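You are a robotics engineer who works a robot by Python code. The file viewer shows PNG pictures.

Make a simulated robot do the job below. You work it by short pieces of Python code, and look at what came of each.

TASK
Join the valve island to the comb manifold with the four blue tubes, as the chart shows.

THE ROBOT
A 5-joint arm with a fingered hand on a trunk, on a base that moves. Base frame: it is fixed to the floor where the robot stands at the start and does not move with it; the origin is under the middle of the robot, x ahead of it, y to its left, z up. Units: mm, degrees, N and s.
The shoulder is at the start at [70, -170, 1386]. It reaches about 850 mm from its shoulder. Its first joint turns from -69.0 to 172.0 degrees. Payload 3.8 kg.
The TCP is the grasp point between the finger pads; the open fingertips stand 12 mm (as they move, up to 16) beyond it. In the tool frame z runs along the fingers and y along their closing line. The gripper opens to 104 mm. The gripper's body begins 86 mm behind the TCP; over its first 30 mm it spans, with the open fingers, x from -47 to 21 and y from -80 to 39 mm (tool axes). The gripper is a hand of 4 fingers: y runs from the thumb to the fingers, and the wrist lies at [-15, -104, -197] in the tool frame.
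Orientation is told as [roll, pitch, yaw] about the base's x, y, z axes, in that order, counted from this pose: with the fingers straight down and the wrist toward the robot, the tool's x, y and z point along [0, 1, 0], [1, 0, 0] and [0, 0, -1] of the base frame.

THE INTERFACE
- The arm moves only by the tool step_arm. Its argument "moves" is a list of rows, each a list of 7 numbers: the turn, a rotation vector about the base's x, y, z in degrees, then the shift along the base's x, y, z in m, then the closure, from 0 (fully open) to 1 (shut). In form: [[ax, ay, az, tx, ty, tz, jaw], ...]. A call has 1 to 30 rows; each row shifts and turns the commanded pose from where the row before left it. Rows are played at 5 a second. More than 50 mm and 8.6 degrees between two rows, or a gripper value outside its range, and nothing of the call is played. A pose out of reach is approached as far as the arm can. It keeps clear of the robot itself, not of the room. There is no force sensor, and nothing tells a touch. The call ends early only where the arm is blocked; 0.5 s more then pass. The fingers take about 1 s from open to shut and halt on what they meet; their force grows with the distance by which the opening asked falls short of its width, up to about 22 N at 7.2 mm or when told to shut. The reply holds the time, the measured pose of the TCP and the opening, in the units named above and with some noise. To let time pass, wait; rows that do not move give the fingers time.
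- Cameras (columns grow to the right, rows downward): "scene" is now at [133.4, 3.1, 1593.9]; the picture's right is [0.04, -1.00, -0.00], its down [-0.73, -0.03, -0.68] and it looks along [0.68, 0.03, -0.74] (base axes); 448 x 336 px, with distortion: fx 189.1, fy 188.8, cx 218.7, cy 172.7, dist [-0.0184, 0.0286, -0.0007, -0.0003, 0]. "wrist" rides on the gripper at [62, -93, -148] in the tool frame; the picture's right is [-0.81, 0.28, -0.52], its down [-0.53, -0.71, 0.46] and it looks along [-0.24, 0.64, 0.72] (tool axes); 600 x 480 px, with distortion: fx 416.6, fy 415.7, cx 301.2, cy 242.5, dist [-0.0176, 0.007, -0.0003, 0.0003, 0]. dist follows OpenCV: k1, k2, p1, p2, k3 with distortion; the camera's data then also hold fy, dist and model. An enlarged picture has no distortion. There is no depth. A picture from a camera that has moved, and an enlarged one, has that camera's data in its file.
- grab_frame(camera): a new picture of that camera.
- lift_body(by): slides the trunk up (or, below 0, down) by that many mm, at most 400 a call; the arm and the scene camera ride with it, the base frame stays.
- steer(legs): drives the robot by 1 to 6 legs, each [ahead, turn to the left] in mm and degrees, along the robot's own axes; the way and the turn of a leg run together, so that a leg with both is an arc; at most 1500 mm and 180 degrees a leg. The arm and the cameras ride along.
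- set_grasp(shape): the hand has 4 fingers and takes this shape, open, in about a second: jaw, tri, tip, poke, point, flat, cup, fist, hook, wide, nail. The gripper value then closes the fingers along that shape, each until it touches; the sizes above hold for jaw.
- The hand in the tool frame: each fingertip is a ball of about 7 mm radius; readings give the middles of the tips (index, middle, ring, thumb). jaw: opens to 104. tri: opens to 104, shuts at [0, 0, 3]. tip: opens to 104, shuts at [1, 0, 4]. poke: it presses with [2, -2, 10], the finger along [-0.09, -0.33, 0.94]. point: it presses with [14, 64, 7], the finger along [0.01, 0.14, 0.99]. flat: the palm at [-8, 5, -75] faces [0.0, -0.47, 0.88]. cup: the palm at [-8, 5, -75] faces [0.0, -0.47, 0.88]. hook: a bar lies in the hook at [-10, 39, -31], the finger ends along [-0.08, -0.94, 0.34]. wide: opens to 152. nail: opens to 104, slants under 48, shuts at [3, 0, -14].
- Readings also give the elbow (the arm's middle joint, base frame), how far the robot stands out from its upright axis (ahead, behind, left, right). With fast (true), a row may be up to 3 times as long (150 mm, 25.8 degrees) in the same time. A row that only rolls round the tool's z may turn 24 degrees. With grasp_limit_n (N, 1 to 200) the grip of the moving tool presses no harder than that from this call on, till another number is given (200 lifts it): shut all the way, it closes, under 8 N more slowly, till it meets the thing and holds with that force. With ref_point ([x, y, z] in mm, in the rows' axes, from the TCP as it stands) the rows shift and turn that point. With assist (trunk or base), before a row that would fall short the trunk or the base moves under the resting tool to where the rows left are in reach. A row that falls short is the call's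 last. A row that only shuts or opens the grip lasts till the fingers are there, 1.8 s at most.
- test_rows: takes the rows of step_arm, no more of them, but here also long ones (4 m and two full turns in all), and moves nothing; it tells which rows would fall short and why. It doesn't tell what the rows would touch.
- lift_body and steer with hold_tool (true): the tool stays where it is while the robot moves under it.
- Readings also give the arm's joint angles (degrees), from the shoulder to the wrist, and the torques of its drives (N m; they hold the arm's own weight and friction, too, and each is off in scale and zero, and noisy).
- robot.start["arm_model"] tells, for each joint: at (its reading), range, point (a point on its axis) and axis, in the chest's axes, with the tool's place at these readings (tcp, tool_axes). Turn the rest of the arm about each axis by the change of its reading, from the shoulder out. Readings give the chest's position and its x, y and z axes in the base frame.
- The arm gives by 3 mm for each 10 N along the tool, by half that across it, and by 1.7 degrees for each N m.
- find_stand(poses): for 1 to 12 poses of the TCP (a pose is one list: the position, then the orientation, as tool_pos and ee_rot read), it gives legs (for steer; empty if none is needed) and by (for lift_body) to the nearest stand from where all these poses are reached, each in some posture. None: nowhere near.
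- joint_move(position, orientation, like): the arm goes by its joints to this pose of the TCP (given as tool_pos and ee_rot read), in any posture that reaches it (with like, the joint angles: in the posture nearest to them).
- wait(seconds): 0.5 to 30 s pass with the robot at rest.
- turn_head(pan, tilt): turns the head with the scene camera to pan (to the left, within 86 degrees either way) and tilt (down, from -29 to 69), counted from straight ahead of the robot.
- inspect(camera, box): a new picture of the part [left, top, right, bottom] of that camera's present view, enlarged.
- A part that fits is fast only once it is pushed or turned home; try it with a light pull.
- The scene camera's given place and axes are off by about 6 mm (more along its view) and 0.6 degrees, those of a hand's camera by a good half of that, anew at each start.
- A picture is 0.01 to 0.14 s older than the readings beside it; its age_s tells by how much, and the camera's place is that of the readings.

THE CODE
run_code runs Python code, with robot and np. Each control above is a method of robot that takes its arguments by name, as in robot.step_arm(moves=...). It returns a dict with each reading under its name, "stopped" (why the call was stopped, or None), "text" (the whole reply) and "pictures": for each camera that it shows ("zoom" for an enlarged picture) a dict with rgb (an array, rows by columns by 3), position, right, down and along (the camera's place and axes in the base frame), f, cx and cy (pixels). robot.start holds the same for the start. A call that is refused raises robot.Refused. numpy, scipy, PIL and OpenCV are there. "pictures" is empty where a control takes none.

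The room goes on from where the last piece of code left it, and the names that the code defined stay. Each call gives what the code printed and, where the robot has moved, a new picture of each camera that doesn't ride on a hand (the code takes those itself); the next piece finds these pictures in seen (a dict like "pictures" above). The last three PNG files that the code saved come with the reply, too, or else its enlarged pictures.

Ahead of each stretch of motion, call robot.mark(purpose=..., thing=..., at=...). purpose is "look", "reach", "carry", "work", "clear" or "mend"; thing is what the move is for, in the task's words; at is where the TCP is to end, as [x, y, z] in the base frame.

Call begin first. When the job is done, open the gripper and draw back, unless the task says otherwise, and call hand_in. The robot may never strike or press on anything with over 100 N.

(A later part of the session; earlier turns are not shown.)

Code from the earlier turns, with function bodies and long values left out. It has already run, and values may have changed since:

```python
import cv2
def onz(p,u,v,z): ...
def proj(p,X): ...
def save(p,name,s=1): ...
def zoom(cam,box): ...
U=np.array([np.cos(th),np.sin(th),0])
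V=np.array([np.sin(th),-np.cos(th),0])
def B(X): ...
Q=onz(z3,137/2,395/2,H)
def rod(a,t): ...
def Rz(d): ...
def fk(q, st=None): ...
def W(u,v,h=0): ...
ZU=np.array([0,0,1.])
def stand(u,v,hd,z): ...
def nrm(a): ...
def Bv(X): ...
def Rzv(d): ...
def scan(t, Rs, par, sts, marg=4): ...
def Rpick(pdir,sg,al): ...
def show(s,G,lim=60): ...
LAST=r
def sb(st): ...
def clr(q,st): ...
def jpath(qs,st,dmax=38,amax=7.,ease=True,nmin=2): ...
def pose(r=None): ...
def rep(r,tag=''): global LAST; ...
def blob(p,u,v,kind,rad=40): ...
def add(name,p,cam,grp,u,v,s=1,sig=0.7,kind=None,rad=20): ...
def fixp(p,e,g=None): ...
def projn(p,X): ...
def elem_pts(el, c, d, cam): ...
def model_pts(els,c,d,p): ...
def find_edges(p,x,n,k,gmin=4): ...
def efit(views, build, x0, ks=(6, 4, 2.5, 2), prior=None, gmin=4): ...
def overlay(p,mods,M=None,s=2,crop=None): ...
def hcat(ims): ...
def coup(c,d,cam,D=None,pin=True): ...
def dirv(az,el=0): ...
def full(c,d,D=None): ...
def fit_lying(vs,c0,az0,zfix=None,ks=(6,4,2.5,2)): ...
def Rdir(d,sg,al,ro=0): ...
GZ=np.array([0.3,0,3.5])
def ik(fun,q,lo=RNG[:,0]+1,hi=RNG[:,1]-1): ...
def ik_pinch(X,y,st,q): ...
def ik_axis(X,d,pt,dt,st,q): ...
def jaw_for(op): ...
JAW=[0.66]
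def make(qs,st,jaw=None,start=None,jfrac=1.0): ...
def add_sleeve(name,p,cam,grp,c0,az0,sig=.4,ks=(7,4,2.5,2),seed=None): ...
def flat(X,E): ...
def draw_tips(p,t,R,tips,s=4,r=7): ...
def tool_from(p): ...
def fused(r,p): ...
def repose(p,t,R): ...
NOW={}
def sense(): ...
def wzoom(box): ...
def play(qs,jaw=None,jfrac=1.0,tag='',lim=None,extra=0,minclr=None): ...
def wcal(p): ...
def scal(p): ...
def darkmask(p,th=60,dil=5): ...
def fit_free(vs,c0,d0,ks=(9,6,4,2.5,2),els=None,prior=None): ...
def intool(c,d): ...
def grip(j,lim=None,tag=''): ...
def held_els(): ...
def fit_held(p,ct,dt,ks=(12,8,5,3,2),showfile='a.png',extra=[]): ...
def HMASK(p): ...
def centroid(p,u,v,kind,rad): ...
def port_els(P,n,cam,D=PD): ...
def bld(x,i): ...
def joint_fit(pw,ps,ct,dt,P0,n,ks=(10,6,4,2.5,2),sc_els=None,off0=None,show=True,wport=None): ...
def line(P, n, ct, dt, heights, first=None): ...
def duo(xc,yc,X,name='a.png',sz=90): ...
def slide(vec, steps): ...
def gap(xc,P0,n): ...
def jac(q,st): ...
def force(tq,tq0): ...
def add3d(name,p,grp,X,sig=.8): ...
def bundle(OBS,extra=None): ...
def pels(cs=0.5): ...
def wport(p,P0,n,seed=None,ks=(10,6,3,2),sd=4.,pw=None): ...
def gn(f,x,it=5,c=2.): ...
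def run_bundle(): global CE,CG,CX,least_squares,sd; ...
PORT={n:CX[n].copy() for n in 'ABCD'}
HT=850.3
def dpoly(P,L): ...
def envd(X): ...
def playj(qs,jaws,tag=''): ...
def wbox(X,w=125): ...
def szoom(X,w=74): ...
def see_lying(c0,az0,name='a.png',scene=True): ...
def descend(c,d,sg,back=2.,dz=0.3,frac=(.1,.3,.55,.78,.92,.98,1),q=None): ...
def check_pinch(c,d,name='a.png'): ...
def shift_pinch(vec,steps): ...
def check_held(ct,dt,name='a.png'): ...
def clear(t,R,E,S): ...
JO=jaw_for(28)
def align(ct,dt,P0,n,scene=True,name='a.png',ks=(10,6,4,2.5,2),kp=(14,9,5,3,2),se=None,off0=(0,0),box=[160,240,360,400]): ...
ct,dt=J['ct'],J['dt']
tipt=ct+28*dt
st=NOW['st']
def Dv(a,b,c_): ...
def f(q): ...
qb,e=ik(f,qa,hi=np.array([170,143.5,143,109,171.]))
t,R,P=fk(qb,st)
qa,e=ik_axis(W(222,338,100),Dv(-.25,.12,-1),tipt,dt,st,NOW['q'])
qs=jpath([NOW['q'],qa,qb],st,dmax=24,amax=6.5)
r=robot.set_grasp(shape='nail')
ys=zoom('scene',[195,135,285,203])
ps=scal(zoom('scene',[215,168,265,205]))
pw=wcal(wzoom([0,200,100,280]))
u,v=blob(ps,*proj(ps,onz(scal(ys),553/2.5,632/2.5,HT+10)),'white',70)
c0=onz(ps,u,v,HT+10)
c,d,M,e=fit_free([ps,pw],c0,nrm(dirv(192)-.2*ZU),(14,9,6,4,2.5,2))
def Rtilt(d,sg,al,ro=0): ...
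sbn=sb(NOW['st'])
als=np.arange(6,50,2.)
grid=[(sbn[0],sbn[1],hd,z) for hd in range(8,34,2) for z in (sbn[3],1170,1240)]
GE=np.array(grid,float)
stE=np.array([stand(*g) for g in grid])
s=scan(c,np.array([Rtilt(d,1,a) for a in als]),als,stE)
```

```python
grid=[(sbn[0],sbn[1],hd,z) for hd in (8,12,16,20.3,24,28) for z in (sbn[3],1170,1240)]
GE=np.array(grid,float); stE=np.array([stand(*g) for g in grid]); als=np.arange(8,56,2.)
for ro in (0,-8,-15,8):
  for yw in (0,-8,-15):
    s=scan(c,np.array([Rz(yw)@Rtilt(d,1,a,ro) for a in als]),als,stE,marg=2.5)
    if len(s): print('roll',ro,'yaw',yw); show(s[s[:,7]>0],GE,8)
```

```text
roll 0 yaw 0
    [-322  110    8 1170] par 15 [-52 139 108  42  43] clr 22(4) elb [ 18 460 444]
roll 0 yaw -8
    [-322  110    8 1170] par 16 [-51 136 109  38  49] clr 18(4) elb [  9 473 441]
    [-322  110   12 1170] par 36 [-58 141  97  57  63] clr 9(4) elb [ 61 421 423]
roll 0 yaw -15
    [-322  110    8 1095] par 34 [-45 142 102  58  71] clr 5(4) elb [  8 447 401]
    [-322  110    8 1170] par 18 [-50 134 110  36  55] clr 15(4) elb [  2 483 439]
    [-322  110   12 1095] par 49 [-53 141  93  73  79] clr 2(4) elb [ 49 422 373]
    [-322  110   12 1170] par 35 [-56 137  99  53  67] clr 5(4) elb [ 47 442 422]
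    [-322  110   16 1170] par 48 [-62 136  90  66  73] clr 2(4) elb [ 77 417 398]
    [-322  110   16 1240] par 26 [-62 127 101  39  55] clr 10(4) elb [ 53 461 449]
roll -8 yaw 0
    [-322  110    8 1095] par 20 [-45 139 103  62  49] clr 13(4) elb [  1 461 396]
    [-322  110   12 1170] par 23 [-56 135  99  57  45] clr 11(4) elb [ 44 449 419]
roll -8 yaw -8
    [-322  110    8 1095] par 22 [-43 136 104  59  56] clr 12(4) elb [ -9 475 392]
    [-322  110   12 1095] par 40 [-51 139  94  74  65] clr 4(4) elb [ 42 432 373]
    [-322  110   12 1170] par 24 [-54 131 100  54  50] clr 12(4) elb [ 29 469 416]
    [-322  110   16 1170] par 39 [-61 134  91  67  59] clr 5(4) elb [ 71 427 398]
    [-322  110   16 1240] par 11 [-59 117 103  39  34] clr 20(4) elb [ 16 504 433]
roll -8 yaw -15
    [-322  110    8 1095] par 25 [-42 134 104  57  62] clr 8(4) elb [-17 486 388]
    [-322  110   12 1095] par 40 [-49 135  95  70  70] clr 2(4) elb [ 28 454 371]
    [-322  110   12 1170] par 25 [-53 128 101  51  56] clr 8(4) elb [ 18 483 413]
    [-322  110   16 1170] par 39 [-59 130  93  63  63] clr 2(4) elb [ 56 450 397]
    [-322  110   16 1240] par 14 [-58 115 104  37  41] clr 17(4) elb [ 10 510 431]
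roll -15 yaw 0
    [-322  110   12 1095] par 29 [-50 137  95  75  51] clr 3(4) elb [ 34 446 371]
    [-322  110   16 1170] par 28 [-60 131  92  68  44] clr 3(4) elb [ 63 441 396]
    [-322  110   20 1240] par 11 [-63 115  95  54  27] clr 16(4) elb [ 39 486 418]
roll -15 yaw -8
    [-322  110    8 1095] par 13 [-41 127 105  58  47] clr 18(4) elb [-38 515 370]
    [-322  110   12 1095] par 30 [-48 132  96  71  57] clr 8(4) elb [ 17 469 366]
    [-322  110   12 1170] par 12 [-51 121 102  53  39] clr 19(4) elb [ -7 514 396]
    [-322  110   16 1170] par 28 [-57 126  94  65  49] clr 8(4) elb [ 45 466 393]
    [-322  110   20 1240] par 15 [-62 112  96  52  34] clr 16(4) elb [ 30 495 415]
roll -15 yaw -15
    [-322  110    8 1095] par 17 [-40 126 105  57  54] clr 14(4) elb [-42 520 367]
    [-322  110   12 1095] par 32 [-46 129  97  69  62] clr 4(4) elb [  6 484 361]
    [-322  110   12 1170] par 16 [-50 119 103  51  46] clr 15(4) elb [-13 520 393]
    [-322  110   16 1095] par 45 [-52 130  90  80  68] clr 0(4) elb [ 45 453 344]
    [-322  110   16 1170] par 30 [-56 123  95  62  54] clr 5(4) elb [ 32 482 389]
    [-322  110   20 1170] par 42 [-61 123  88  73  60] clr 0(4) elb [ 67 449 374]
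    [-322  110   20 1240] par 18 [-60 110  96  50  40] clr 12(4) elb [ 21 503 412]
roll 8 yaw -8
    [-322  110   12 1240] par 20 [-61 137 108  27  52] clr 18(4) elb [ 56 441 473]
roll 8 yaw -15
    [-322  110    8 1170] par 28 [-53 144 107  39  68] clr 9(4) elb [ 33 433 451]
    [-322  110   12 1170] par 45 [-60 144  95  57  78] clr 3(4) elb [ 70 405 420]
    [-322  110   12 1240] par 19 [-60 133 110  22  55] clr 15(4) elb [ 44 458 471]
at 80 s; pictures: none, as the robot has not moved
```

```python
grid=[(sbn[0],sbn[1],hd,z) for hd in (9,10,11) for z in (1150,1180)]
GE=np.array(grid,float); stE=np.array([stand(*g) for g in grid])
for ro,yw in ((-3,0),(-3,-4)):
    s=scan(c,np.array([Rz(yw)@Rtilt(d,1,a,ro) for a in als]),als,stE,marg=2.5); print(ro,yw); show(s,GE)
st=NOW['st'].copy(); st2=np.array(stand(sbn[0],sbn[1],10.5,1160)); stm=st.copy(); stm[3]=1160
yg=(Rz(-3)@Rtilt(d,1,25,-3))[:,1]
qg,e=ik_pinch(c-2.5*d,yg,st2,[-54,139,102,52,50]); R=fk(qg,st2)[1]; print(qg,e,'alpha',np.degrees(np.arcsin(R[:,2]@d)),clr(qg,st2))
sts_=[st]+[stm+(st2-stm)*s for s in (0,.5,1)]
def f(q): 
    cc=np.array([clr(q,s) for s in sts_]); t,R,P=fk(q,st2); b=B(t)
    return np.r_[(q-qg)*[1,1,1,.5,.5]*.2,np.maximum(np.array([50,30,40,30,35,30,30])-cc,0).ravel()*2,(b[2]-130)*.1]
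qpre,e=ik(f,qg+[5,0,-10,25,10],hi=np.array([170,143,143,108,171.])); print(qpre,np.array([clr(qpre,s) for s in sts_]).min(0),B(fk(qpre,st)[0]),B(fk(qpre,st2)[0]))
qs=jpath([NOW['q'],qpre],st,dmax=30)
for k in qs: print(k,B(fk(k,st)[0]),clr(k,st))
```

```text
-3 0
    [-322  110    9 1150] par 23 [-52 141 103  53  49] clr 15(4) elb [ 31 442 427]
    [-322  110    9 1180] par 11 [-53 133 107  42  38] clr 22(4) elb [ 12 479 438]
    [-322  110   10 1150] par 29 [-55 143  99  58  53] clr 11(4) elb [ 47 424 422]
    [-322  110   10 1180] par 18 [-55 137 104  47  43] clr 17(4) elb [ 32 456 438]
    [-322  110   11 1180] par 24 [-57 139 101  52  48] clr 13(4) elb [ 49 436 434]
-3 -4
    [-322  110    9 1150] par 23 [-51 139 104  51  51] clr 15(4) elb [ 24 452 426]
    [-322  110    9 1180] par 12 [-52 132 108  40  41] clr 21(4) elb [  8 484 437]
    [-322  110   10 1150] par 28 [-54 141 100  56  55] clr 13(4) elb [ 39 437 422]
    [-322  110   10 1180] par 18 [-54 135 105  45  46] clr 18(4) elb [ 25 465 437]
    [-322  110   11 1150] par 33 [-56 142  97  60  58] clr 10(4) elb [ 52 424 415]
    [-322  110   11 1180] par 24 [-56 137 102  49  50] clr 15(4) elb [ 41 448 434]
[-54.2 140.  100.3  54.7  53.1] 2.0000000263292953e-06 alpha 26.82024558921931 [ 33.3 122.6  56.4 188.7  12.4 531.7  70.8]
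[-37.7 128.9  86.4  82.1  60. ] [105.9  63.4  39.9 148.5  53.4 449.1  29.9] [167.9 277.2  77.4] [132.3 358.3 142.3]
[-21.6 109.1  68.8  97.7  50.7] [208.8 366.3 154.7] [170.5  37.5 143.9 190.  140.3 513.2  77.5]
[-24.3 112.5  71.8  95.   52.2] [206.4 350.2 145.3] [163.9  48.2 127.9 185.2 125.8 497.6  64.5]
[-27.7 116.6  75.5  91.8  54.2] [201.  330.1 131. ] [152.8  63.6 108.8 182.6 106.8 479.8  56.1]
[-31.1 120.8  79.2  88.5  56.2] [192.7 310.8 114.4] [138.9  81.   92.7 172.7  87.7 465.   51.9]
[-34.5 124.9  82.9  85.2  58.1] [181.5 292.9  96.1] [122.9 100.1  67.3 160.7  70.2 454.5  39.5]
[-36.8 127.7  85.4  83.1  59.5] [172.2 281.7  83. ] [111.1 114.   47.9 152.5  58.4 450.2  31.3]
[-37.7 128.9  86.4  82.1  60. ] [167.9 277.2  77.4] [105.9 120.   39.9 148.5  53.4 449.1  29.9]
at 80 s; pictures: none, as the robot has not moved
```

```python
sts_=[stm+(st2-stm)*s for s in (0,.5,1)]
def f(q): 
    cc=np.array([clr(q,s) for s in sts_]); t,R,P=fk(q,st2); b=B(t)
    return np.r_[(q-qg)*[1,1,1,.5,.5]*.2,np.maximum(np.array([50,30,40,30,40,30,30])-cc,0).ravel()*2,(b[2]-90)*.1]
qpre,e=ik(f,qpre,hi=np.array([170,143,143,108,171.])); print(qpre,np.array([clr(qpre,s) for s in sts_]).min(0),B(fk(qpre,stm)[0]),B(fk(qpre,st2)[0]))
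r=robot.lift_body(by=65); rep(r); sense()
qs=jpath([NOW['q'],qpre],NOW['st'],dmax=32)
r=play(qs,jaw=jaw_for(25),jfrac=.7,lim=10,minclr=np.array([0,20,25,20,20,20,15])); print(LAST['fingertips'])
if r and not r['stopped']:
    r=robot.steer(legs=[[0,float(st2[2]-NOW['st'][2])]]); rep(r); sense(); print(LAST['fingertips'])
    save(szoom(NOW['t']+NOW['R']@[0,0,-20],60),'a.png',2.5); save(NOW['w'],'b.png',1.5)
```

```text
[-43.4 131.7  85.9  67.5  53.5] [121.   78.2  40.  161.1  69.1 449.7  30. ] [211.5 275.6  88.3] [175.5 364.1  88.3]
 t=83.2 stop None tcpB [209.8 375.2 223.6] open 97.5 q [-20.3 107.5  67.2  98.9  49.8] st [-321.9  109.5   20.3 1159.9] fk-err [ 0.6  1.  -0.5] 0.12
rows 8 clear [120.9  37.3  39.4 160.6  72.2 449.2  29.1]
 t=87.0 stop None tcpB [211.2 275.9  87.8] open 25.0 q [-43.5 131.8  86.   67.3  53.3] st [-322.3  109.1   20.3 1160. ] fk-err [-0.1  1.8 -0.3] 0.08
   off target (B) [-0.8 -0.6 -0.3]
[[2.1, 19.9, -12.8], [-8.9, -4.0, -47.1], [-25.4, -6.9, -55.2], [1.4, -20.5, -15.4]]
 t=88.2 stop None tcpB [175.2 363.2  87.2] open 25.4 q [-43.5 131.8  85.9  67.4  53.2] st [-322.   109.    10.5 1160. ] fk-err [1.1 0.6 0.5] 0.09
[[2.1, 19.9, -12.8], [-8.9, -4.0, -47.1], [-25.4, -6.9, -55.2], [1.4, -20.5, -15.4]]
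at 88 s; pictures: scene, a.png, b.png
```

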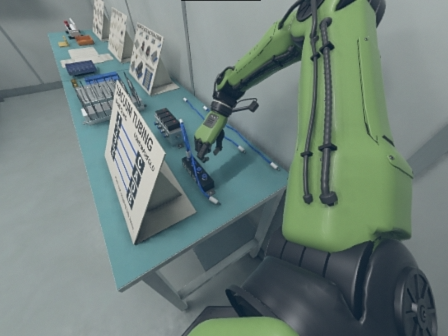

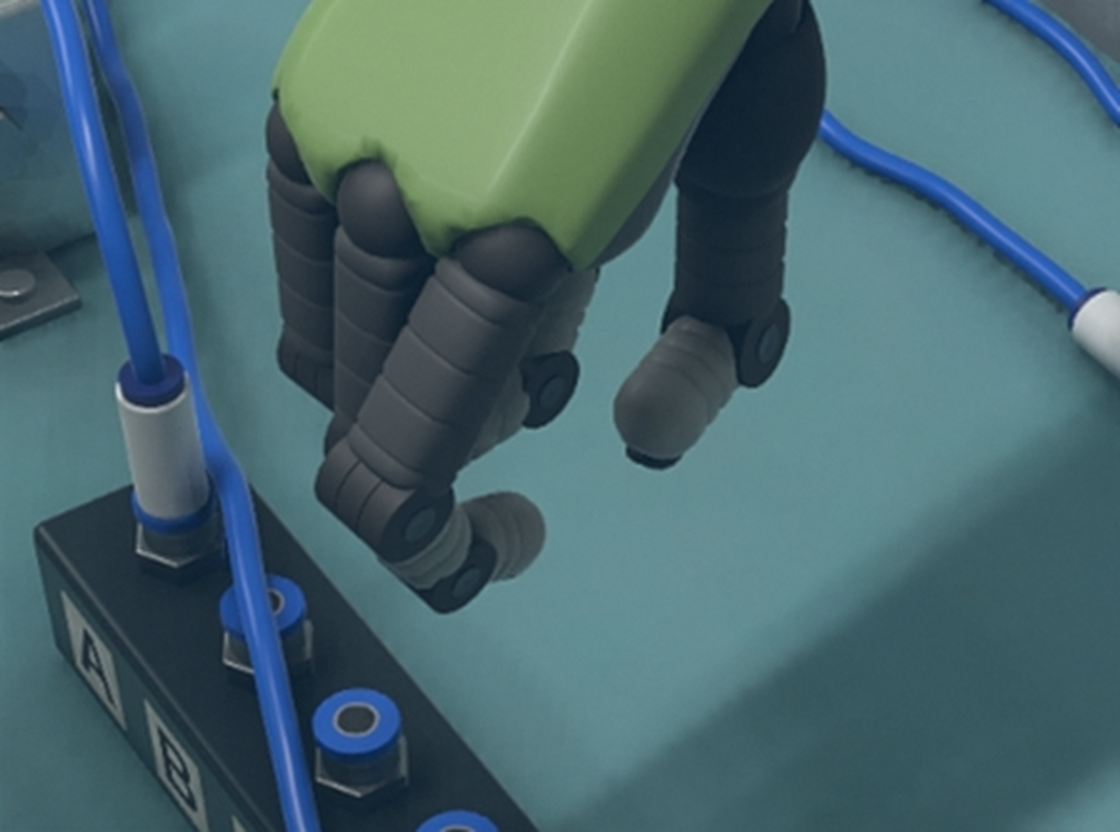

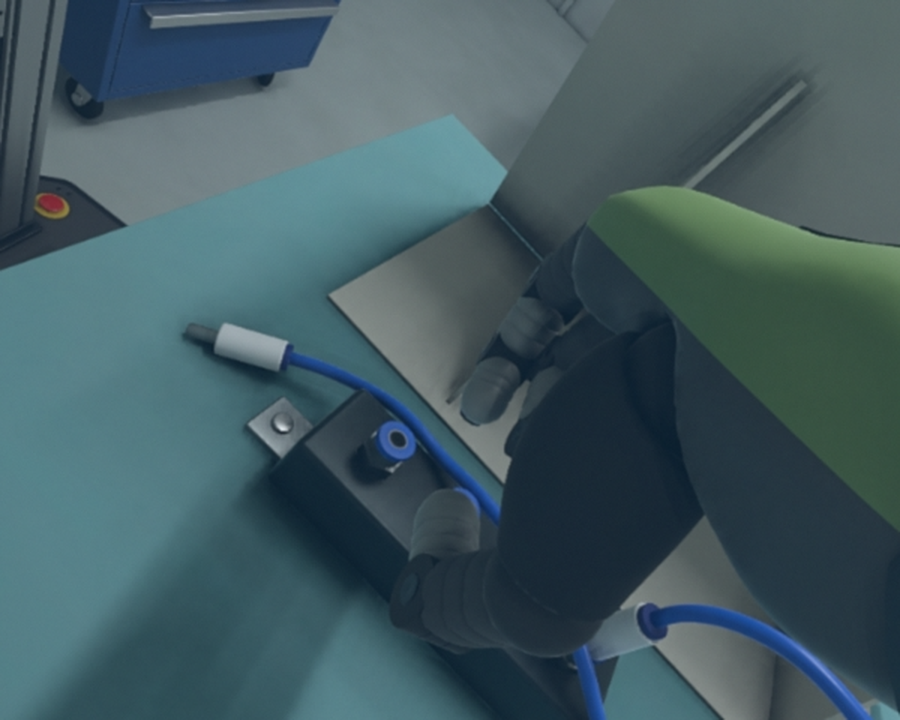

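```python
r=robot.set_grasp(shape='tip'); rep(r); JAW[0]=0.; sense()
pw=wcal(wzoom(wbox(c))); pw['ks']=2; ps=scal(szoom(c,60))
c1,d1,M,e=fit_free([pw],c,d,(12,8,5,3,2)); print('wrist',B(c1),Bv(Q+d1).round(3).tolist(),e)
c,d,M,e=fit_free([ps,pw],c,d,(9,6,4,2.5,2)); print(B(c),Bv(Q+d).round(3).tolist(),e,'tip h',(c+28*d)[2]-HT)
save(hcat([overlay(ps,[full(c,d)],M[0],1.4),overlay(pw,[full(c,d)],M[1],1)]),'a.png')
st=NOW['st']; yg=(Rz(-2)@Rtilt(d,1,25,-2))[:,1]; off=fk(NOW['q'],st)[0]-NOW['t']
Xg=c1-3.5*d-ZU*.7+off
qg,e=ik_pinch(Xg,yg,st,qg); R=fk(qg,st)[1]; print(qg,e,'alpha',np.degrees(np.arcsin(R[:,2]@d)),clr(qg,st),'ball height',Xg[2]-HT)
def ik_soft(X,y,st,q,hi=np.array([170,144,143,110,171.])):
    def f(q): t,R,P=fk(q,st); return np.r_[(t+R@GZ-X)*5,200*(R[:,1]-y)]
    return ik(f,q,hi=hi)
qa,e=ik_soft(Xg+ZU*42-U*4,yg,st,qg); qb,e2=ik_soft(Xg+ZU*12,yg,st,qg); print(qa,e,qb,e2)
qs=list(jpath([NOW['q'],qa,qb],st,dmax=26))+[qb*.35+qg*.65,qg]
for k in qs: print(k,B(fk(k,st)[0]),clr(k,st))
```

```text
t=89.1 stop None tcpB [175.2 362.9  87.2] open 96.8 q [-43.5 131.8  85.9  67.4  53.2] st [-322.3  109.2   10.5 1160. ] fk-err [1.  0.5 0.5] 0.13
wrist [ 89.  315.4   1.1] [-0.864, 0.434, -0.256] 0.09797235335675038
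[ 88.7 315.    0.5] [-0.863, 0.44, -0.25] 0.18711333821938642 tip h 3.1989148568563905
[-55.  142.1  99.3  55.9  53.7] 1.9999999764668437e-06 alpha 28.088295417063385 [ 33.1 134.3  52.1 182.6  10.5 524.3  61.8] ball height 10.913756734316507
[-52.5 144.   96.1  67.   60.6] 7.906331139540858 [-54.8 143.8  97.7  59.8  56.5] 1.999999954586178e-06
[-44.2 133.   86.8  67.5  54.3] [169.5 357.2  84.8] [117.1  85.6 114.8 198.6  64.8 513.7  63.4]
[-45.6 135.5  88.6  67.5  56.3] [156.2 346.2  78.6] [109.8  97.9  99.5 198.5  57.1 507.8  68.5]
[-47.5 138.6  90.8  67.5  58.2] [138.6 333.8  70.6] [100.4 113.5  81.8 194.4  47.8 502.9  71.7]
[-49.3 141.4  93.   67.4  59.7] [120.  323.3  62.2] [ 90.5 128.4  69.1 188.8  42.5 501.2  68.6]
[-51.3 143.5  95.1  67.2  60.5] [100.7 315.6  52.6] [ 79.6 140.2  61.6 182.3  40.5 503.1  64.4]
[-53.5 144.   96.9  65.6  59.9] [ 85.4 312.5  37.7] [ 64.1 143.5  58.5 178.5  35.3 509.6  57.8]
[-54.5 143.9  97.5  61.5  57.6] [ 89.9 312.7  22.4] [ 49.6 143.4  53.7 177.7  23.6 513.3  55.7]
[-54.8 143.8  97.7  59.8  56.5] [ 93.3 313.3  16.5] [ 44.  143.1  51.6 177.4  18.5 514.4  55.4]
[-54.9 142.7  98.7  57.2  54.6] [ 93.2 313.4   8.6] [ 36.9 137.4  51.9 180.7  13.  520.8  59.4]
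[-55.  142.1  99.3  55.9  53.7] [ 93.2 313.4   4.5] [ 33.1 134.3  52.1 182.6  10.5 524.3  61.8]
at 91 s; pictures: scene, a.png
```

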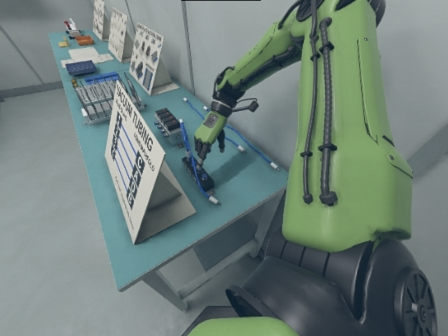

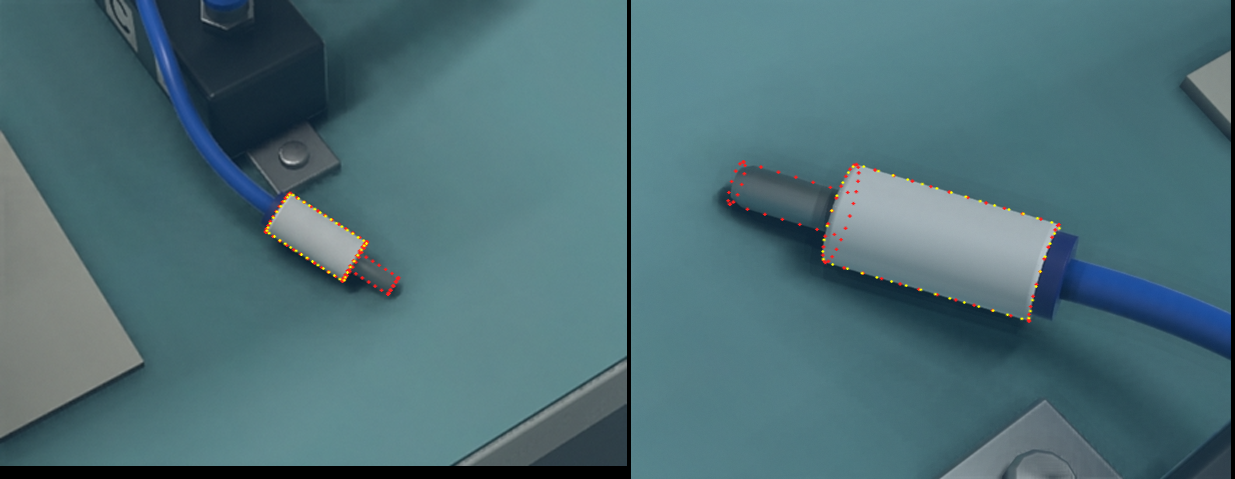

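```python
robot.mark(purpose='mend',thing='blue tube, coupling for port B, after it fell',at=[float(x) for x in fk(qg,st)[0]])
r=playj(qs,[.2,.4,.6,JO]+[JO]*(len(qs)-4))
def check_pinch(c,d,name='a.png',flat=True,box=[220,255,370,375]):
    xa=wzoom(box); pf=wcal(xa); pf['ks']=1.5
    c1,d1,M,e=fit_free([pf],c,d,(12,8,5,3,2),prior=lambda a,b:(b-d)*30); a,b=intool(c1,d1); sg=np.sign(b[0])
    print('sleeve in tool',a,b.round(3).tolist(),'e %.2f'%e,'offset beyond tips %.2f'%((a-GZ)@np.array([-b[2]*sg,0,b[0]*sg])),'along %.1f'%((a-GZ)@b),'world',B(c1),LAST['fingertips'][::3])
    ys=szoom(c1,50); save(hcat([overlay(pf,[full(c1,d1)],M[0],1.2),cv2.resize(ys['rgb'][70:270,120:330],None,fx=2.87,fy=2.87,interpolation=cv2.INTER_CUBIC)]),name); return a,b
ct,dt=check_pinch(c,d)
```

```text
rows 10 clear [ 33.1  85.6  51.6 177.4  10.5 501.2  55.4]
 t=94.6 stop None tcpB [ 91.8 314.4   3.2] open 27.3 q [-55.2 142.1  99.3  55.5  53.8] st [-322.3  109.2   10.5 1160. ] fk-err [ 0.8  1.2 -0.3] 0.10
   off target (B) [-1.2  0.7 -1.6]
sleeve in tool [3.7 0.3 3.1] [0.874, -0.024, 0.485] e 0.07 offset beyond tips -2.05 along 2.8 world [ 87.8 315.6   0.8] [[0.5, 21.3, 4.0], [-0.5, -22.8, 3.2]]
at 95 s; pictures: scene, a.png
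```

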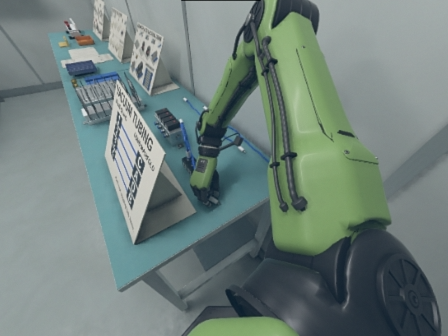

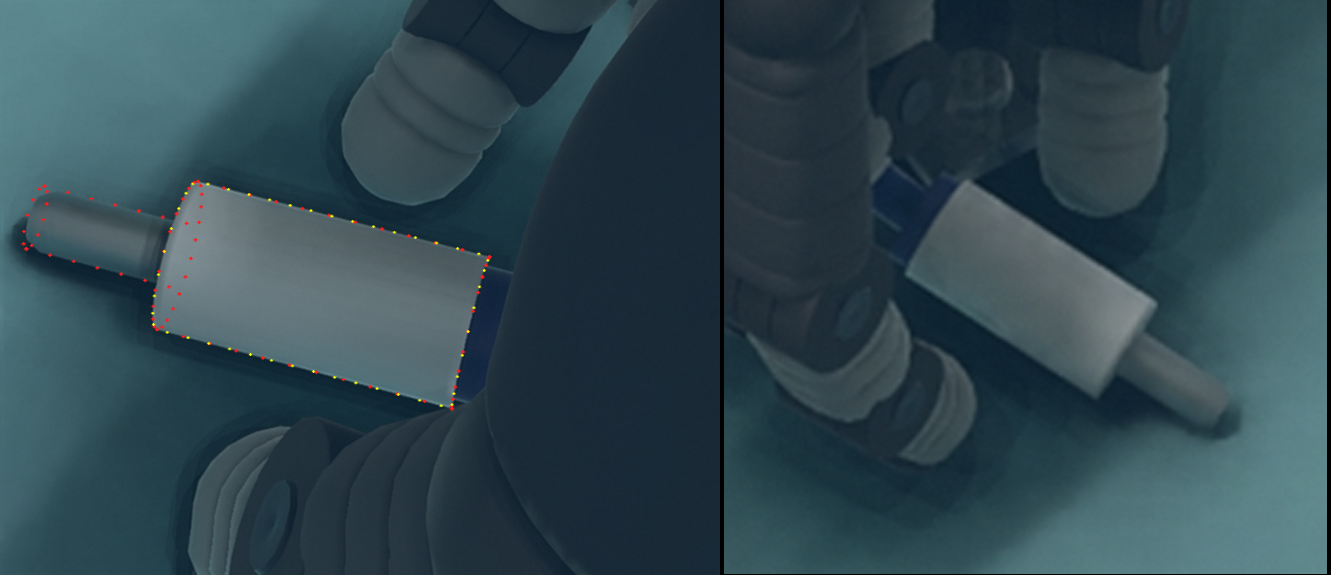

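```python
st=NOW['st']; qs=shift_pinch(ZU*1.0,[1])
rows=make(qs,st,None,fk(NOW['q'],st)[:2])+[[0,0,0,0,0,0,1.0]]
r=robot.step_arm(moves=rows,grasp_limit_n=200); JAW[0]=1.; rep(r); sense(); print(LAST['fingertips'])
ct,dt=check_held(ct+np.array([-dt[2],0,dt[0]])*1,dt); tipt=ct+28*dt
st=NOW['st'].copy(); st2=st.copy(); st2[2]+=10.; sts_=[st+(st2-st)*s for s in (0,.5,1)]
q4,e=ik_axis(PORT['B']+ZU*14,-ZU,tipt,dt,st2,[-37,103,82,71,-9]); print(q4,clr(q4,st2))
qm0=NOW['q']*.6+q4*.4
def f(q): 
    cc=np.array([clr(q,s) for s in sts_]); t,R,P=fk(q,st2); b=B(t); a=Bv(Q+R@dt)
    return np.r_[(q-qm0)*[1,1,1,1,.4]*.15,np.maximum(np.array([50,27,40,30,40,30,25])-cc,0).ravel()*2,max(365-b[1],0)*.4,(b[2]-105)*.3,(b[0]-150)*.1,a[1]*40]
qpre,e=ik(f,qm0,hi=np.array([170,143.5,143,108,171.])); print(qpre,np.array([clr(qpre,s) for s in sts_]).min(0),B(fk(qpre,st)[0]),B(fk(qpre,st2)[0]),Bv(Q+fk(qpre,st2)[1]@dt).round(2).tolist())
```

```text
t=96.3 stop None tcpB [ 92.2 314.    4.1] open 7.9 q [-55.  142.1  99.4  55.6  53.9] st [-322.3  109.1   10.5 1160. ] fk-err [0.2 1.2 0. ] 0.12
[[1.0, 10.3, 3.1], [-8.6, -4.2, -51.9], [-25.3, -6.7, -59.9], [0.0, -11.1, 3.4]]
sleeve in tool [2.7 0.7 4.4] [0.887, -0.044, 0.46] e 0.07 n 53 offset beyond tips -0.31 along 2.5
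[-33.4  98.9  79.4  76.8  -9.3] [ 90.1  20.6 122.6 152.4  52.1 516.1  45.3]
[-40.1 118.   82.8  66.2  47.1] [108.2  24.5  80.8 150.   57.7 473.8  22. ] [187.4 403.5  77.8] [230.8 310.6  77.8] [-0.75, 0.21, -0.62]
at 96 s; pictures: scene, a.png
```

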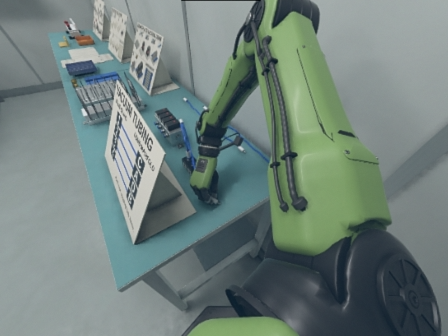

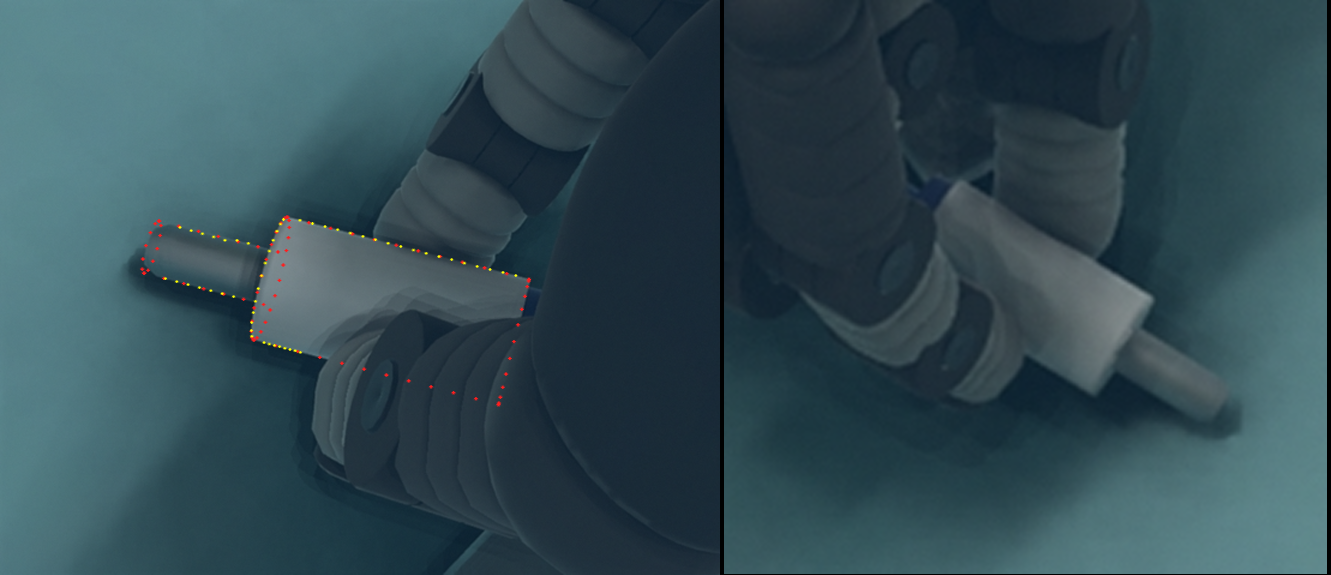

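```python
for turn in (10.,12.5):
  st2=st.copy(); st2[2]+=turn; sts_=[st+(st2-st)*s for s in (0,.5,1)]
  q4,e=ik_axis(PORT['B']+ZU*14,-ZU,tipt,dt,st2,q4); print('insert',q4,clr(q4,st2),clr(ik_axis(PORT['B']-ZU*16,-ZU,tipt,dt,st2,q4)[0],st2))
  for q00 in ([-50,135,72,90,80],[-45,130,80,85,60]):
    def f(q): 
        cc=np.array([clr(q,s) for s in sts_]); t,R,P=fk(q,st2); b=B(t); a=Bv(Q+R@dt)
        return np.r_[(q-qm0)*[1,1,1,1,.4]*.05,np.maximum(np.array([50,25,40,30,40,30,15])-cc,0).ravel()*2,max(365-b[1],0)*.6,(b[2]-115)*.3,(b[0]-160)*.15,a[1]*60,max(a[2]+.1,0)*60]
    qpre,e=ik(f,q00,hi=np.array([170,143.5,143,108,171.])); print(turn,qpre,round(e,1),np.array([clr(qpre,s) for s in sts_]).min(0),B(fk(qpre,st)[0]),B(fk(qpre,st2)[0]),Bv(Q+fk(qpre,st2)[1]@dt).round(2).tolist())
```

```text
insert [-33.4  98.9  79.4  76.8  -9.3] [ 90.1  20.6 122.6 152.4  52.1 516.1  45.3] [ 60.1  14.8 107.1 156.   21.9 520.6  45.5]
10.0 [-49.2 128.4  64.9  89.1  82. ] 13.9 [147.2  24.1 117.7 140.3  94.5 430.5  14.5] [164.2 441.  122.7] [214.5 351.4 122.7] [-0.99, 0.1, -0.04]
10.0 [-49.6 128.6  64.4  89.7  81.8] 13.9 [147.5  24.  118.  140.4  94.9 429.4  14.6] [163.9 441.8 123.1] [214.3 352.3 123.1] [-0.99, 0.1, -0.03]
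insert [-35.9  99.6  74.2  84.4 -12.5] [ 90.1  35.9 127.1 146.9  52.9 510.5  42. ] [ 60.1  29.2 111.7 150.3  22.9 515.   44.6]
12.5 [-51.7 128.4  64.7  91.3  81.7] 25.0 [135.   23.1  95.3 132.5  82.3 407.1  14.1] [150.4 442.1 112.9] [211.3 331.9 112.9] [-0.99, 0.16, 0.03]
12.5 [-51.9 128.5  64.4  91.5  81.7] 25.0 [134.6  23.3  95.2 131.9  81.9 406.3  13.6] [150.7 442.5 112.6] [211.6 332.2 112.6] [-0.99, 0.16, 0.03]
at 96 s; pictures: none, as the robot has not moved
```

```python
turn=11.5; st2=st.copy(); st2[2]+=turn; sts_=[st+(st2-st)*s for s in (0,.5,1)]
def f(q): 
    cc=np.array([clr(q,s) for s in sts_]); t,R,P=fk(q,st2); b=B(t); a=Bv(Q+R@dt)
    return np.r_[(q-qm0)*[1,1,1,1,.4]*.05,np.maximum(np.array([50,25,40,30,40,30,20])-cc,0).ravel()*2,max(360-b[1],0)*.6,(b[2]-115)*.3,(b[0]-165)*.5,a[1]*60,max(a[2]+.05,0)*60]
qpre,e=ik(f,qpre,hi=np.array([170,143.5,143,108,171.])); print(qpre,np.array([clr(qpre,s) for s in sts_]).min(0),B(fk(qpre,st)[0]),B(fk(qpre,st2)[0]),Bv(Q+fk(qpre,st2)[1]@dt).round(2).tolist())
q1,e=ik_soft(NOW['t']+NOW['R']@GZ+ZU*32-U*4+V*3,NOW['R'][:,1],st,NOW['q']); print(q1,e)
qm=(q1+qpre)/2; qm,e=ik(lambda q:np.r_[(q-qm)*.3,fk(q,st)[0]-W(92,355,92)],qm,hi=np.array([170,143.5,143,108,171.]))
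qs=jpath([NOW['q'],q1,qm,qpre],st,dmax=24)
for k in qs: print(k,B(fk(k,st)[0]),clr(k,st))
robot.mark(purpose='carry',thing='blue tube to comb port B',at=[float(x) for x in fk(q4,st2)[0]])
r=play(qs,minclr=np.array([0,20,25,20,8,20,15])); print(LAST['fingertips'])
save(zoom('scene',[130,80,290,200]),'a.png',2.5)
```

```text
[-52.2 126.7  67.8  95.4  81.4] [130.6  23.4 101.2 141.8  77.9 421.3  19.6] [119.9 434.2 112.3] [175.9 339.5 112.3] [-0.97, 0.19, 0.12]
[-54.3 144.   95.5  66.4  60.1] 7.274107899483739
[-54.9 143.   98.4  58.8  55.6] [ 90.4 313.   12.9] [ 40.7 139.1  53.1 179.8  17.  519.   58.2]
[-54.4 144.   96.1  64.9  59.2] [ 88.5 315.2  31.1] [ 57.5 143.8  57.1 175.   27.9 508.2  55.2]
[-53.5 143.   93.2  71.7  63.2] [ 88.5 322.6  53. ] [ 78.1 138.6  68.  173.4  39.3 499.7  62. ]
[-52.3 140.2  90.2  77.8  66.8] [ 89.  334.2  72.9] [ 96.3 123.8  86.2 177.8  49.2 497.8  73.1]
[-51.4 136.8  86.5  83.3  70.5] [ 91.  350.5  89.1] [110.7 106.6 107.8 186.1  60.8 499.7  89.1]
[-51.4 133.9  81.9  87.8  74. ] [ 97.1 370.3  99.2] [119.1  92.6 128.6 196.9  69.7 503.1  92.3]
[-51.5 131.3  77.2  91.1  76.8] [105.1 390.9 105.9] [124.9  80.9 150.4 209.   81.  509.6  93.1]
[-51.8 129.   72.5  93.5  79.2] [113.  412.2 110.2] [128.7  52.  173.3 211.9  93.7 519.6  97.8]
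[-52.  127.4  69.2  94.9  80.8] [118.  427.5 111.9] [130.2  31.9 189.8 211.8 104.2 528.6 105. ]
[-52.2 126.7  67.8  95.4  81.4] [119.9 434.2 112.3] [130.6  23.4 196.9 211.1 109.1 532.9 109. ]
rows 10 clear [ 40.7  23.4  53.1 173.4  17.  497.8  55.2]
 t=98.7 stop None tcpB [119.  436.4 112. ] open 7.6 q [-52.4 126.9  67.5  95.8  81. ] st [-322.3  109.3   10.5 1160. ] fk-err [-0.2  1.6  0.8] 0.07
   off target (B) [-0.8  1.4  0.3]
[[1.0, 10.3, 3.1], [-7.4, -2.1, -60.1], [-25.0, -3.9, -64.8], [0.0, -11.1, 3.4]]
at 100 s; pictures: scene, a.png
```

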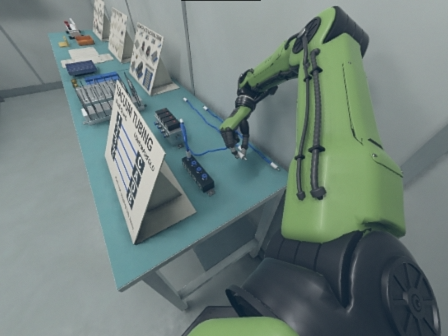

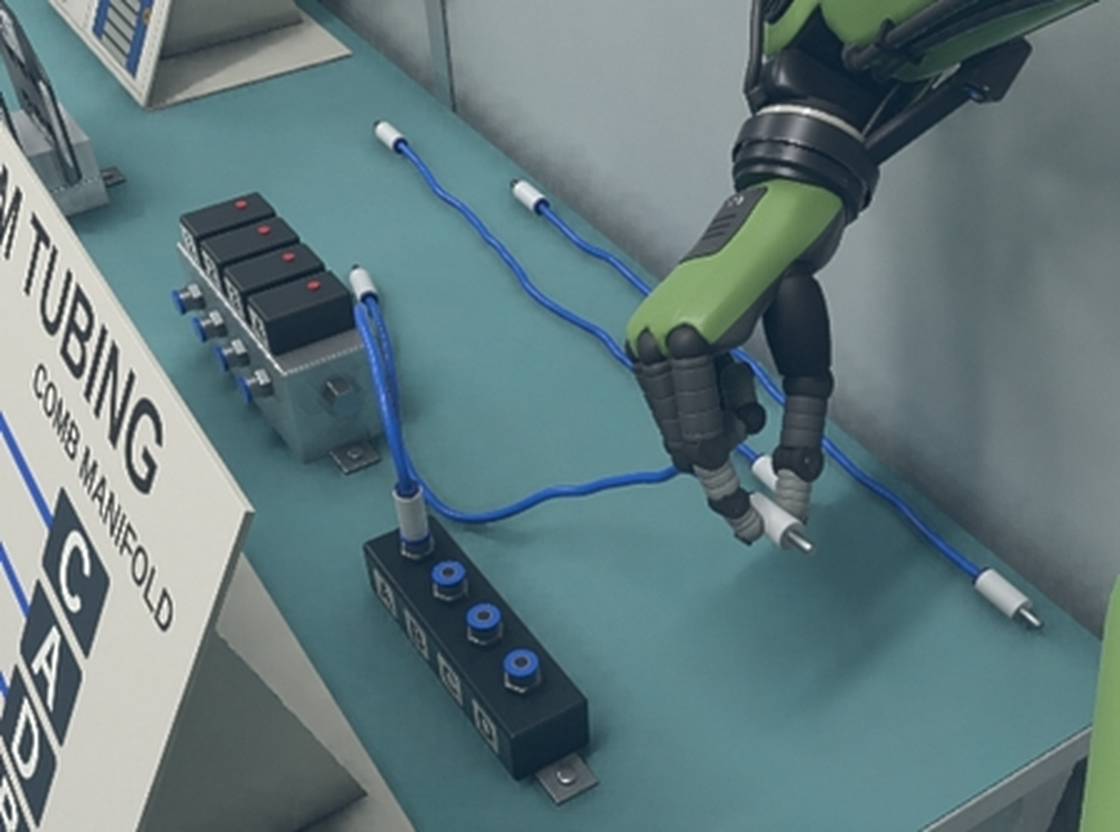

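```python
r=robot.steer(legs=[[0,turn]]); rep(r); sense(); print(LAST['fingertips'])
save(zoom('scene',[160,80,320,200]),'b.png',2.5)
st=NOW['st']; ct,dt=check_held(ct,dt); tipt=ct+28*dt
q4,e=ik_axis(PORT['B']+ZU*14,-ZU,tipt,dt,st,q4)
q3,e=ik_axis(PORT['B']+ZU*45+V*8-U*8,Dv(-.08,0,-1),tipt,dt,st,q4)
def f(q):
    t,R,P=fk(q,st); cc=clr(q,st); a=Bv(Q+R@dt)
    return np.r_[(B(t+R@tipt)-[178,366,112])*.5,(a-nrm(np.array([-.75,-.05,-.6])))*60,np.maximum(np.array([40,25,40,30,40,30,25])-cc,0)*4]
qm,e=ik(f,(NOW['q']+q3)/2); t,R,P=fk(qm,st); print(qm,B(t+R@tipt),Bv(Q+R@dt).round(2).tolist())
qsB=jpath([NOW['q'],qm,q3,q4],st,dmax=24,amax=6.5)
for k in qsB: t,R,P=fk(k,st); print(k,B(t+R@tipt),Bv(Q+R@dt).round(2).tolist(),clr(k,st))
```

```text
t=101.2 stop None tcpB [175.1 342.4 113.5] open 7.6 q [-52.2 126.7  67.6  95.6  81.3] st [-322.4  109.8   21.9 1160. ] fk-err [-0.2  0.  -0.6] 0.11
[[1.0, 10.3, 3.1], [-7.4, -2.1, -60.1], [-25.0, -3.9, -64.8], [0.0, -11.1, 3.4]]
sleeve in tool [2.8 0.4 3.9] [0.885, -0.03, 0.464] e 0.15 n 51 offset beyond tips -0.78 along 2.4
[-29.1 100.   68.9  93.3  47.8] [178.5 364.3 111.9] [-0.78, -0.03, -0.62]
[-50.9 125.2  67.6  95.6  80.4] [144.1 350.  116.6] [-0.98, 0.17, 0.09] [135.6 124.3 110.1 148.9  82.9 429.   27.8]
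[-48.3 122.3  67.6  95.5  78.3] [146.4 355.1 119.2] [-0.99, 0.15, 0.03] [143.1 109.7 121.3 159.   90.5 441.2  31. ]
[-45.2 118.8  67.7  95.3  75.7] [149.  360.4 121.2] [-0.99, 0.13, -0.05] [149.3  93.  133.9 165.9  99.2 456.4  39. ]
[-42.2 115.3  67.8  95.1  72.9] [151.6 364.5 122.2] [-0.99, 0.1, -0.13] [150.8  77.  140.4 172.8 105.8 470.9  48.7]
[-39.3 112.   67.9  94.9  70. ] [154.4 367.3 122.3] [-0.98, 0.08, -0.21] [151.1  61.8 146.6 179.5 111.2 484.3  56.5]
[-36.6 108.9  68.   94.7  66.7] [157.6 368.7 121.5] [-0.96, 0.05, -0.29] [150.4  49.1 152.2 185.6 115.4 496.3  61.3]
[-34.1 105.9  68.2  94.5  63.2] [161.3 369.  120.1] [-0.93, 0.02, -0.36] [149.1  38.8 154.7 189.1 118.4 506.4  65.9]
[-31.9 103.3  68.4  94.2  59.2] [165.7 368.2 118.2] [-0.9, -0.01, -0.44] [147.3  31.2 156.6 190.3 120.3 514.5  68.6]
[-30.1 101.2  68.6  93.9  54.7] [170.8 366.6 115.8] [-0.85, -0.03, -0.52] [145.4  26.4 157.6 191.1 121.1 520.2  70. ]
[-29.1 100.1  68.9  93.5  49.3] [176.9 364.7 112.8] [-0.8, -0.04, -0.6] [143.9  24.8 157.4 190.5 120.7 522.2  70.1]
[-29.1 100.1  69.2  93.   43.2] [183.3 363.  109.3] [-0.74, -0.03, -0.68] [142.9  26.2 156.2 185.5 118.6 521.6  69.2]
[-29.3 100.3  69.5  92.7  36.9] [189.6 361.2 106.4] [-0.66, -0.01, -0.75] [142.5  28.  154.9 180.7 116.8 520.7  68.5]
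[-29.6 100.6  69.8  92.4  30.6] [195.8 359.1 103.9] [-0.59, -0.0, -0.81] [142.3  29.5 153.7 176.3 115.1 519.7  68. ]
[-30.  100.9  70.1  92.1  24.2] [201.8 356.6 101.6] [-0.5, 0.01, -0.86] [142.2  30.2 152.6 172.1 113.2 518.5  67.6]
[-30.5 101.3  70.6  91.8  17.8] [207.6 353.7  99.6] [-0.42, 0.01, -0.91] [142.1  31.1 151.7 168.1 111.1 517.   67.2]
[-31.  101.6  71.1  91.3  11.3] [213.1 350.1  97.4] [-0.32, 0.02, -0.95] [140.4  32.1 151.  164.5 108.6 515.4  66.7]
[-31.7 102.   71.7  90.7   4.7] [218.1 345.8  94.8] [-0.23, 0.01, -0.97] [134.9  33.  150.7 161.1 102.8 513.8  63.2]
[-32.6 102.2  72.6  89.7  -2.2] [222.4 340.3  90.8] [-0.13, 0.01, -0.99] [128.1  33.8 150.8 158.1  94.4 512.3  57.1]
[-33.9 101.7  74.5  86.5  -8.6] [226.8 333.   78. ] [-0.04, -0.0, -1.0] [113.3  33.1 140.  153.6  76.8 513.3  49. ]
[-34.8 100.6  76.   82.5 -10.9] [230.7 329.7  62.7] [-0.01, -0.0, -1.0] [ 98.4  30.7 129.4 149.9  59.5 512.6  44.1]
[-35.2 100.1  76.7  80.8 -11.8] [232.1 328.4  56.1] [0.0, 0.0, -1.0] [ 92.1  29.7 124.8 149.   52.2 512.5  42.5]
at 103 s; pictures: scene, b.png, a.png
```

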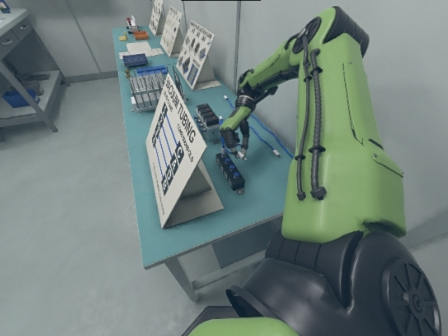

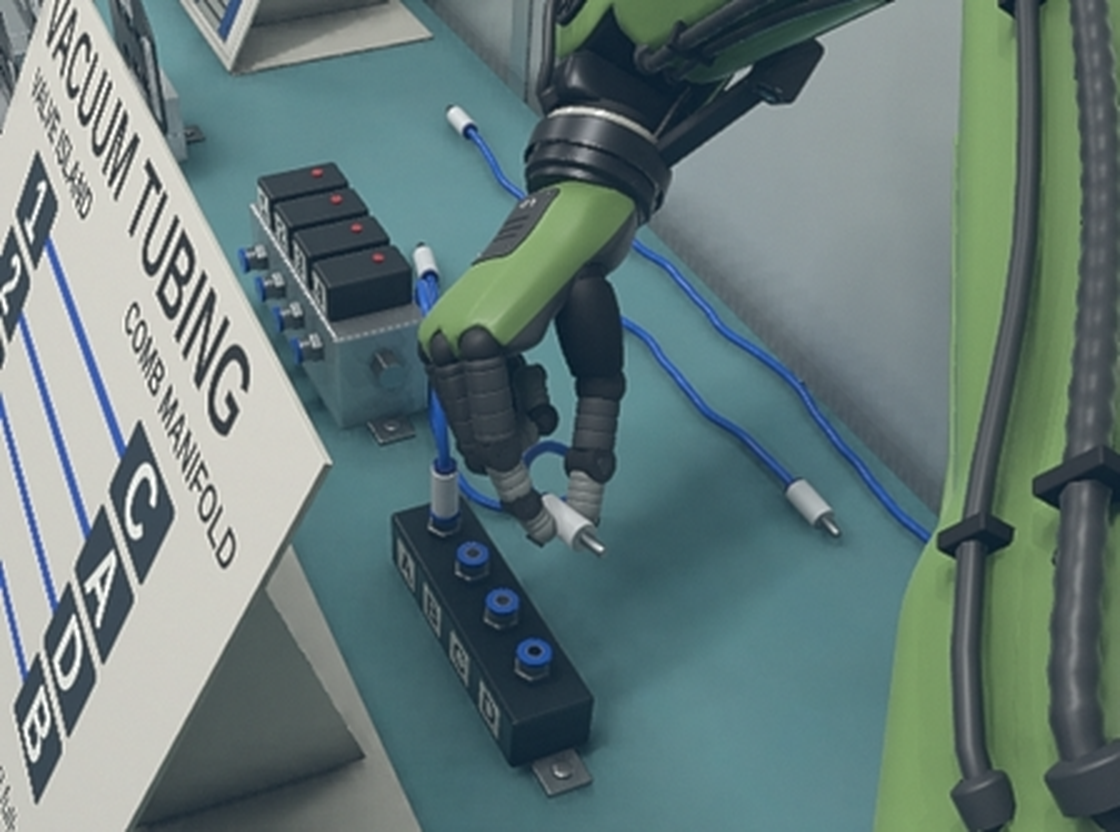

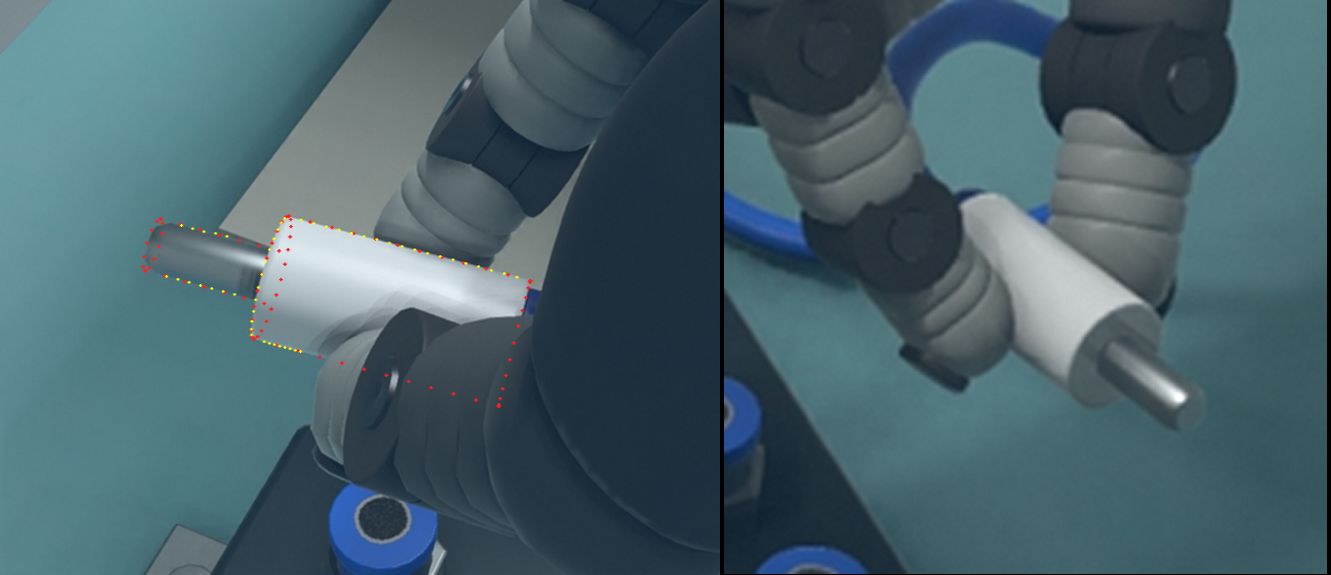

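```python
r=play(qsB,minclr=np.array([0,20,25,20,20,20,15])); print(LAST['fingertips'])
J=align(ct,dt,PORT['B'],ZU,off0=(0,0)); save(zoom('scene',[160,80,320,200]),'b.png',2.5)
```

```text
rows 21 clear [ 92.1  24.8 110.1 148.9  52.2 429.   27.8]
 t=107.7 stop None tcpB [229.5 331.1  87.1] open 7.6 q [-35.4 100.1  76.7  80.9 -11.9] st [-322.1  109.3   21.8 1160. ] fk-err [0.8 0.9 0.2] 0.08
   off target (B) [-1.9  0.6 -1.3]
[[1.0, 10.3, 3.1], [-7.4, -2.1, -60.1], [-25.0, -3.9, -64.8], [0.0, -11.1, 3.4]]
wrist: tip-port [-0.85, 4.76, 14.94] axis [0.005, 0.006, -1.0] port [231.2 324.6  39.9] e 0.14 0.21 held [2.9 0.3 3.8] delta -0.9
scene: off port [2.11, 1.14] pin [0.81, 2.27] e 0.45 0.29 g [-0.9, 0.44] k -1.52 joint tip-port [-0.8, 3.6, 14.58]
at 110 s; pictures: scene, a.png, b.png
```

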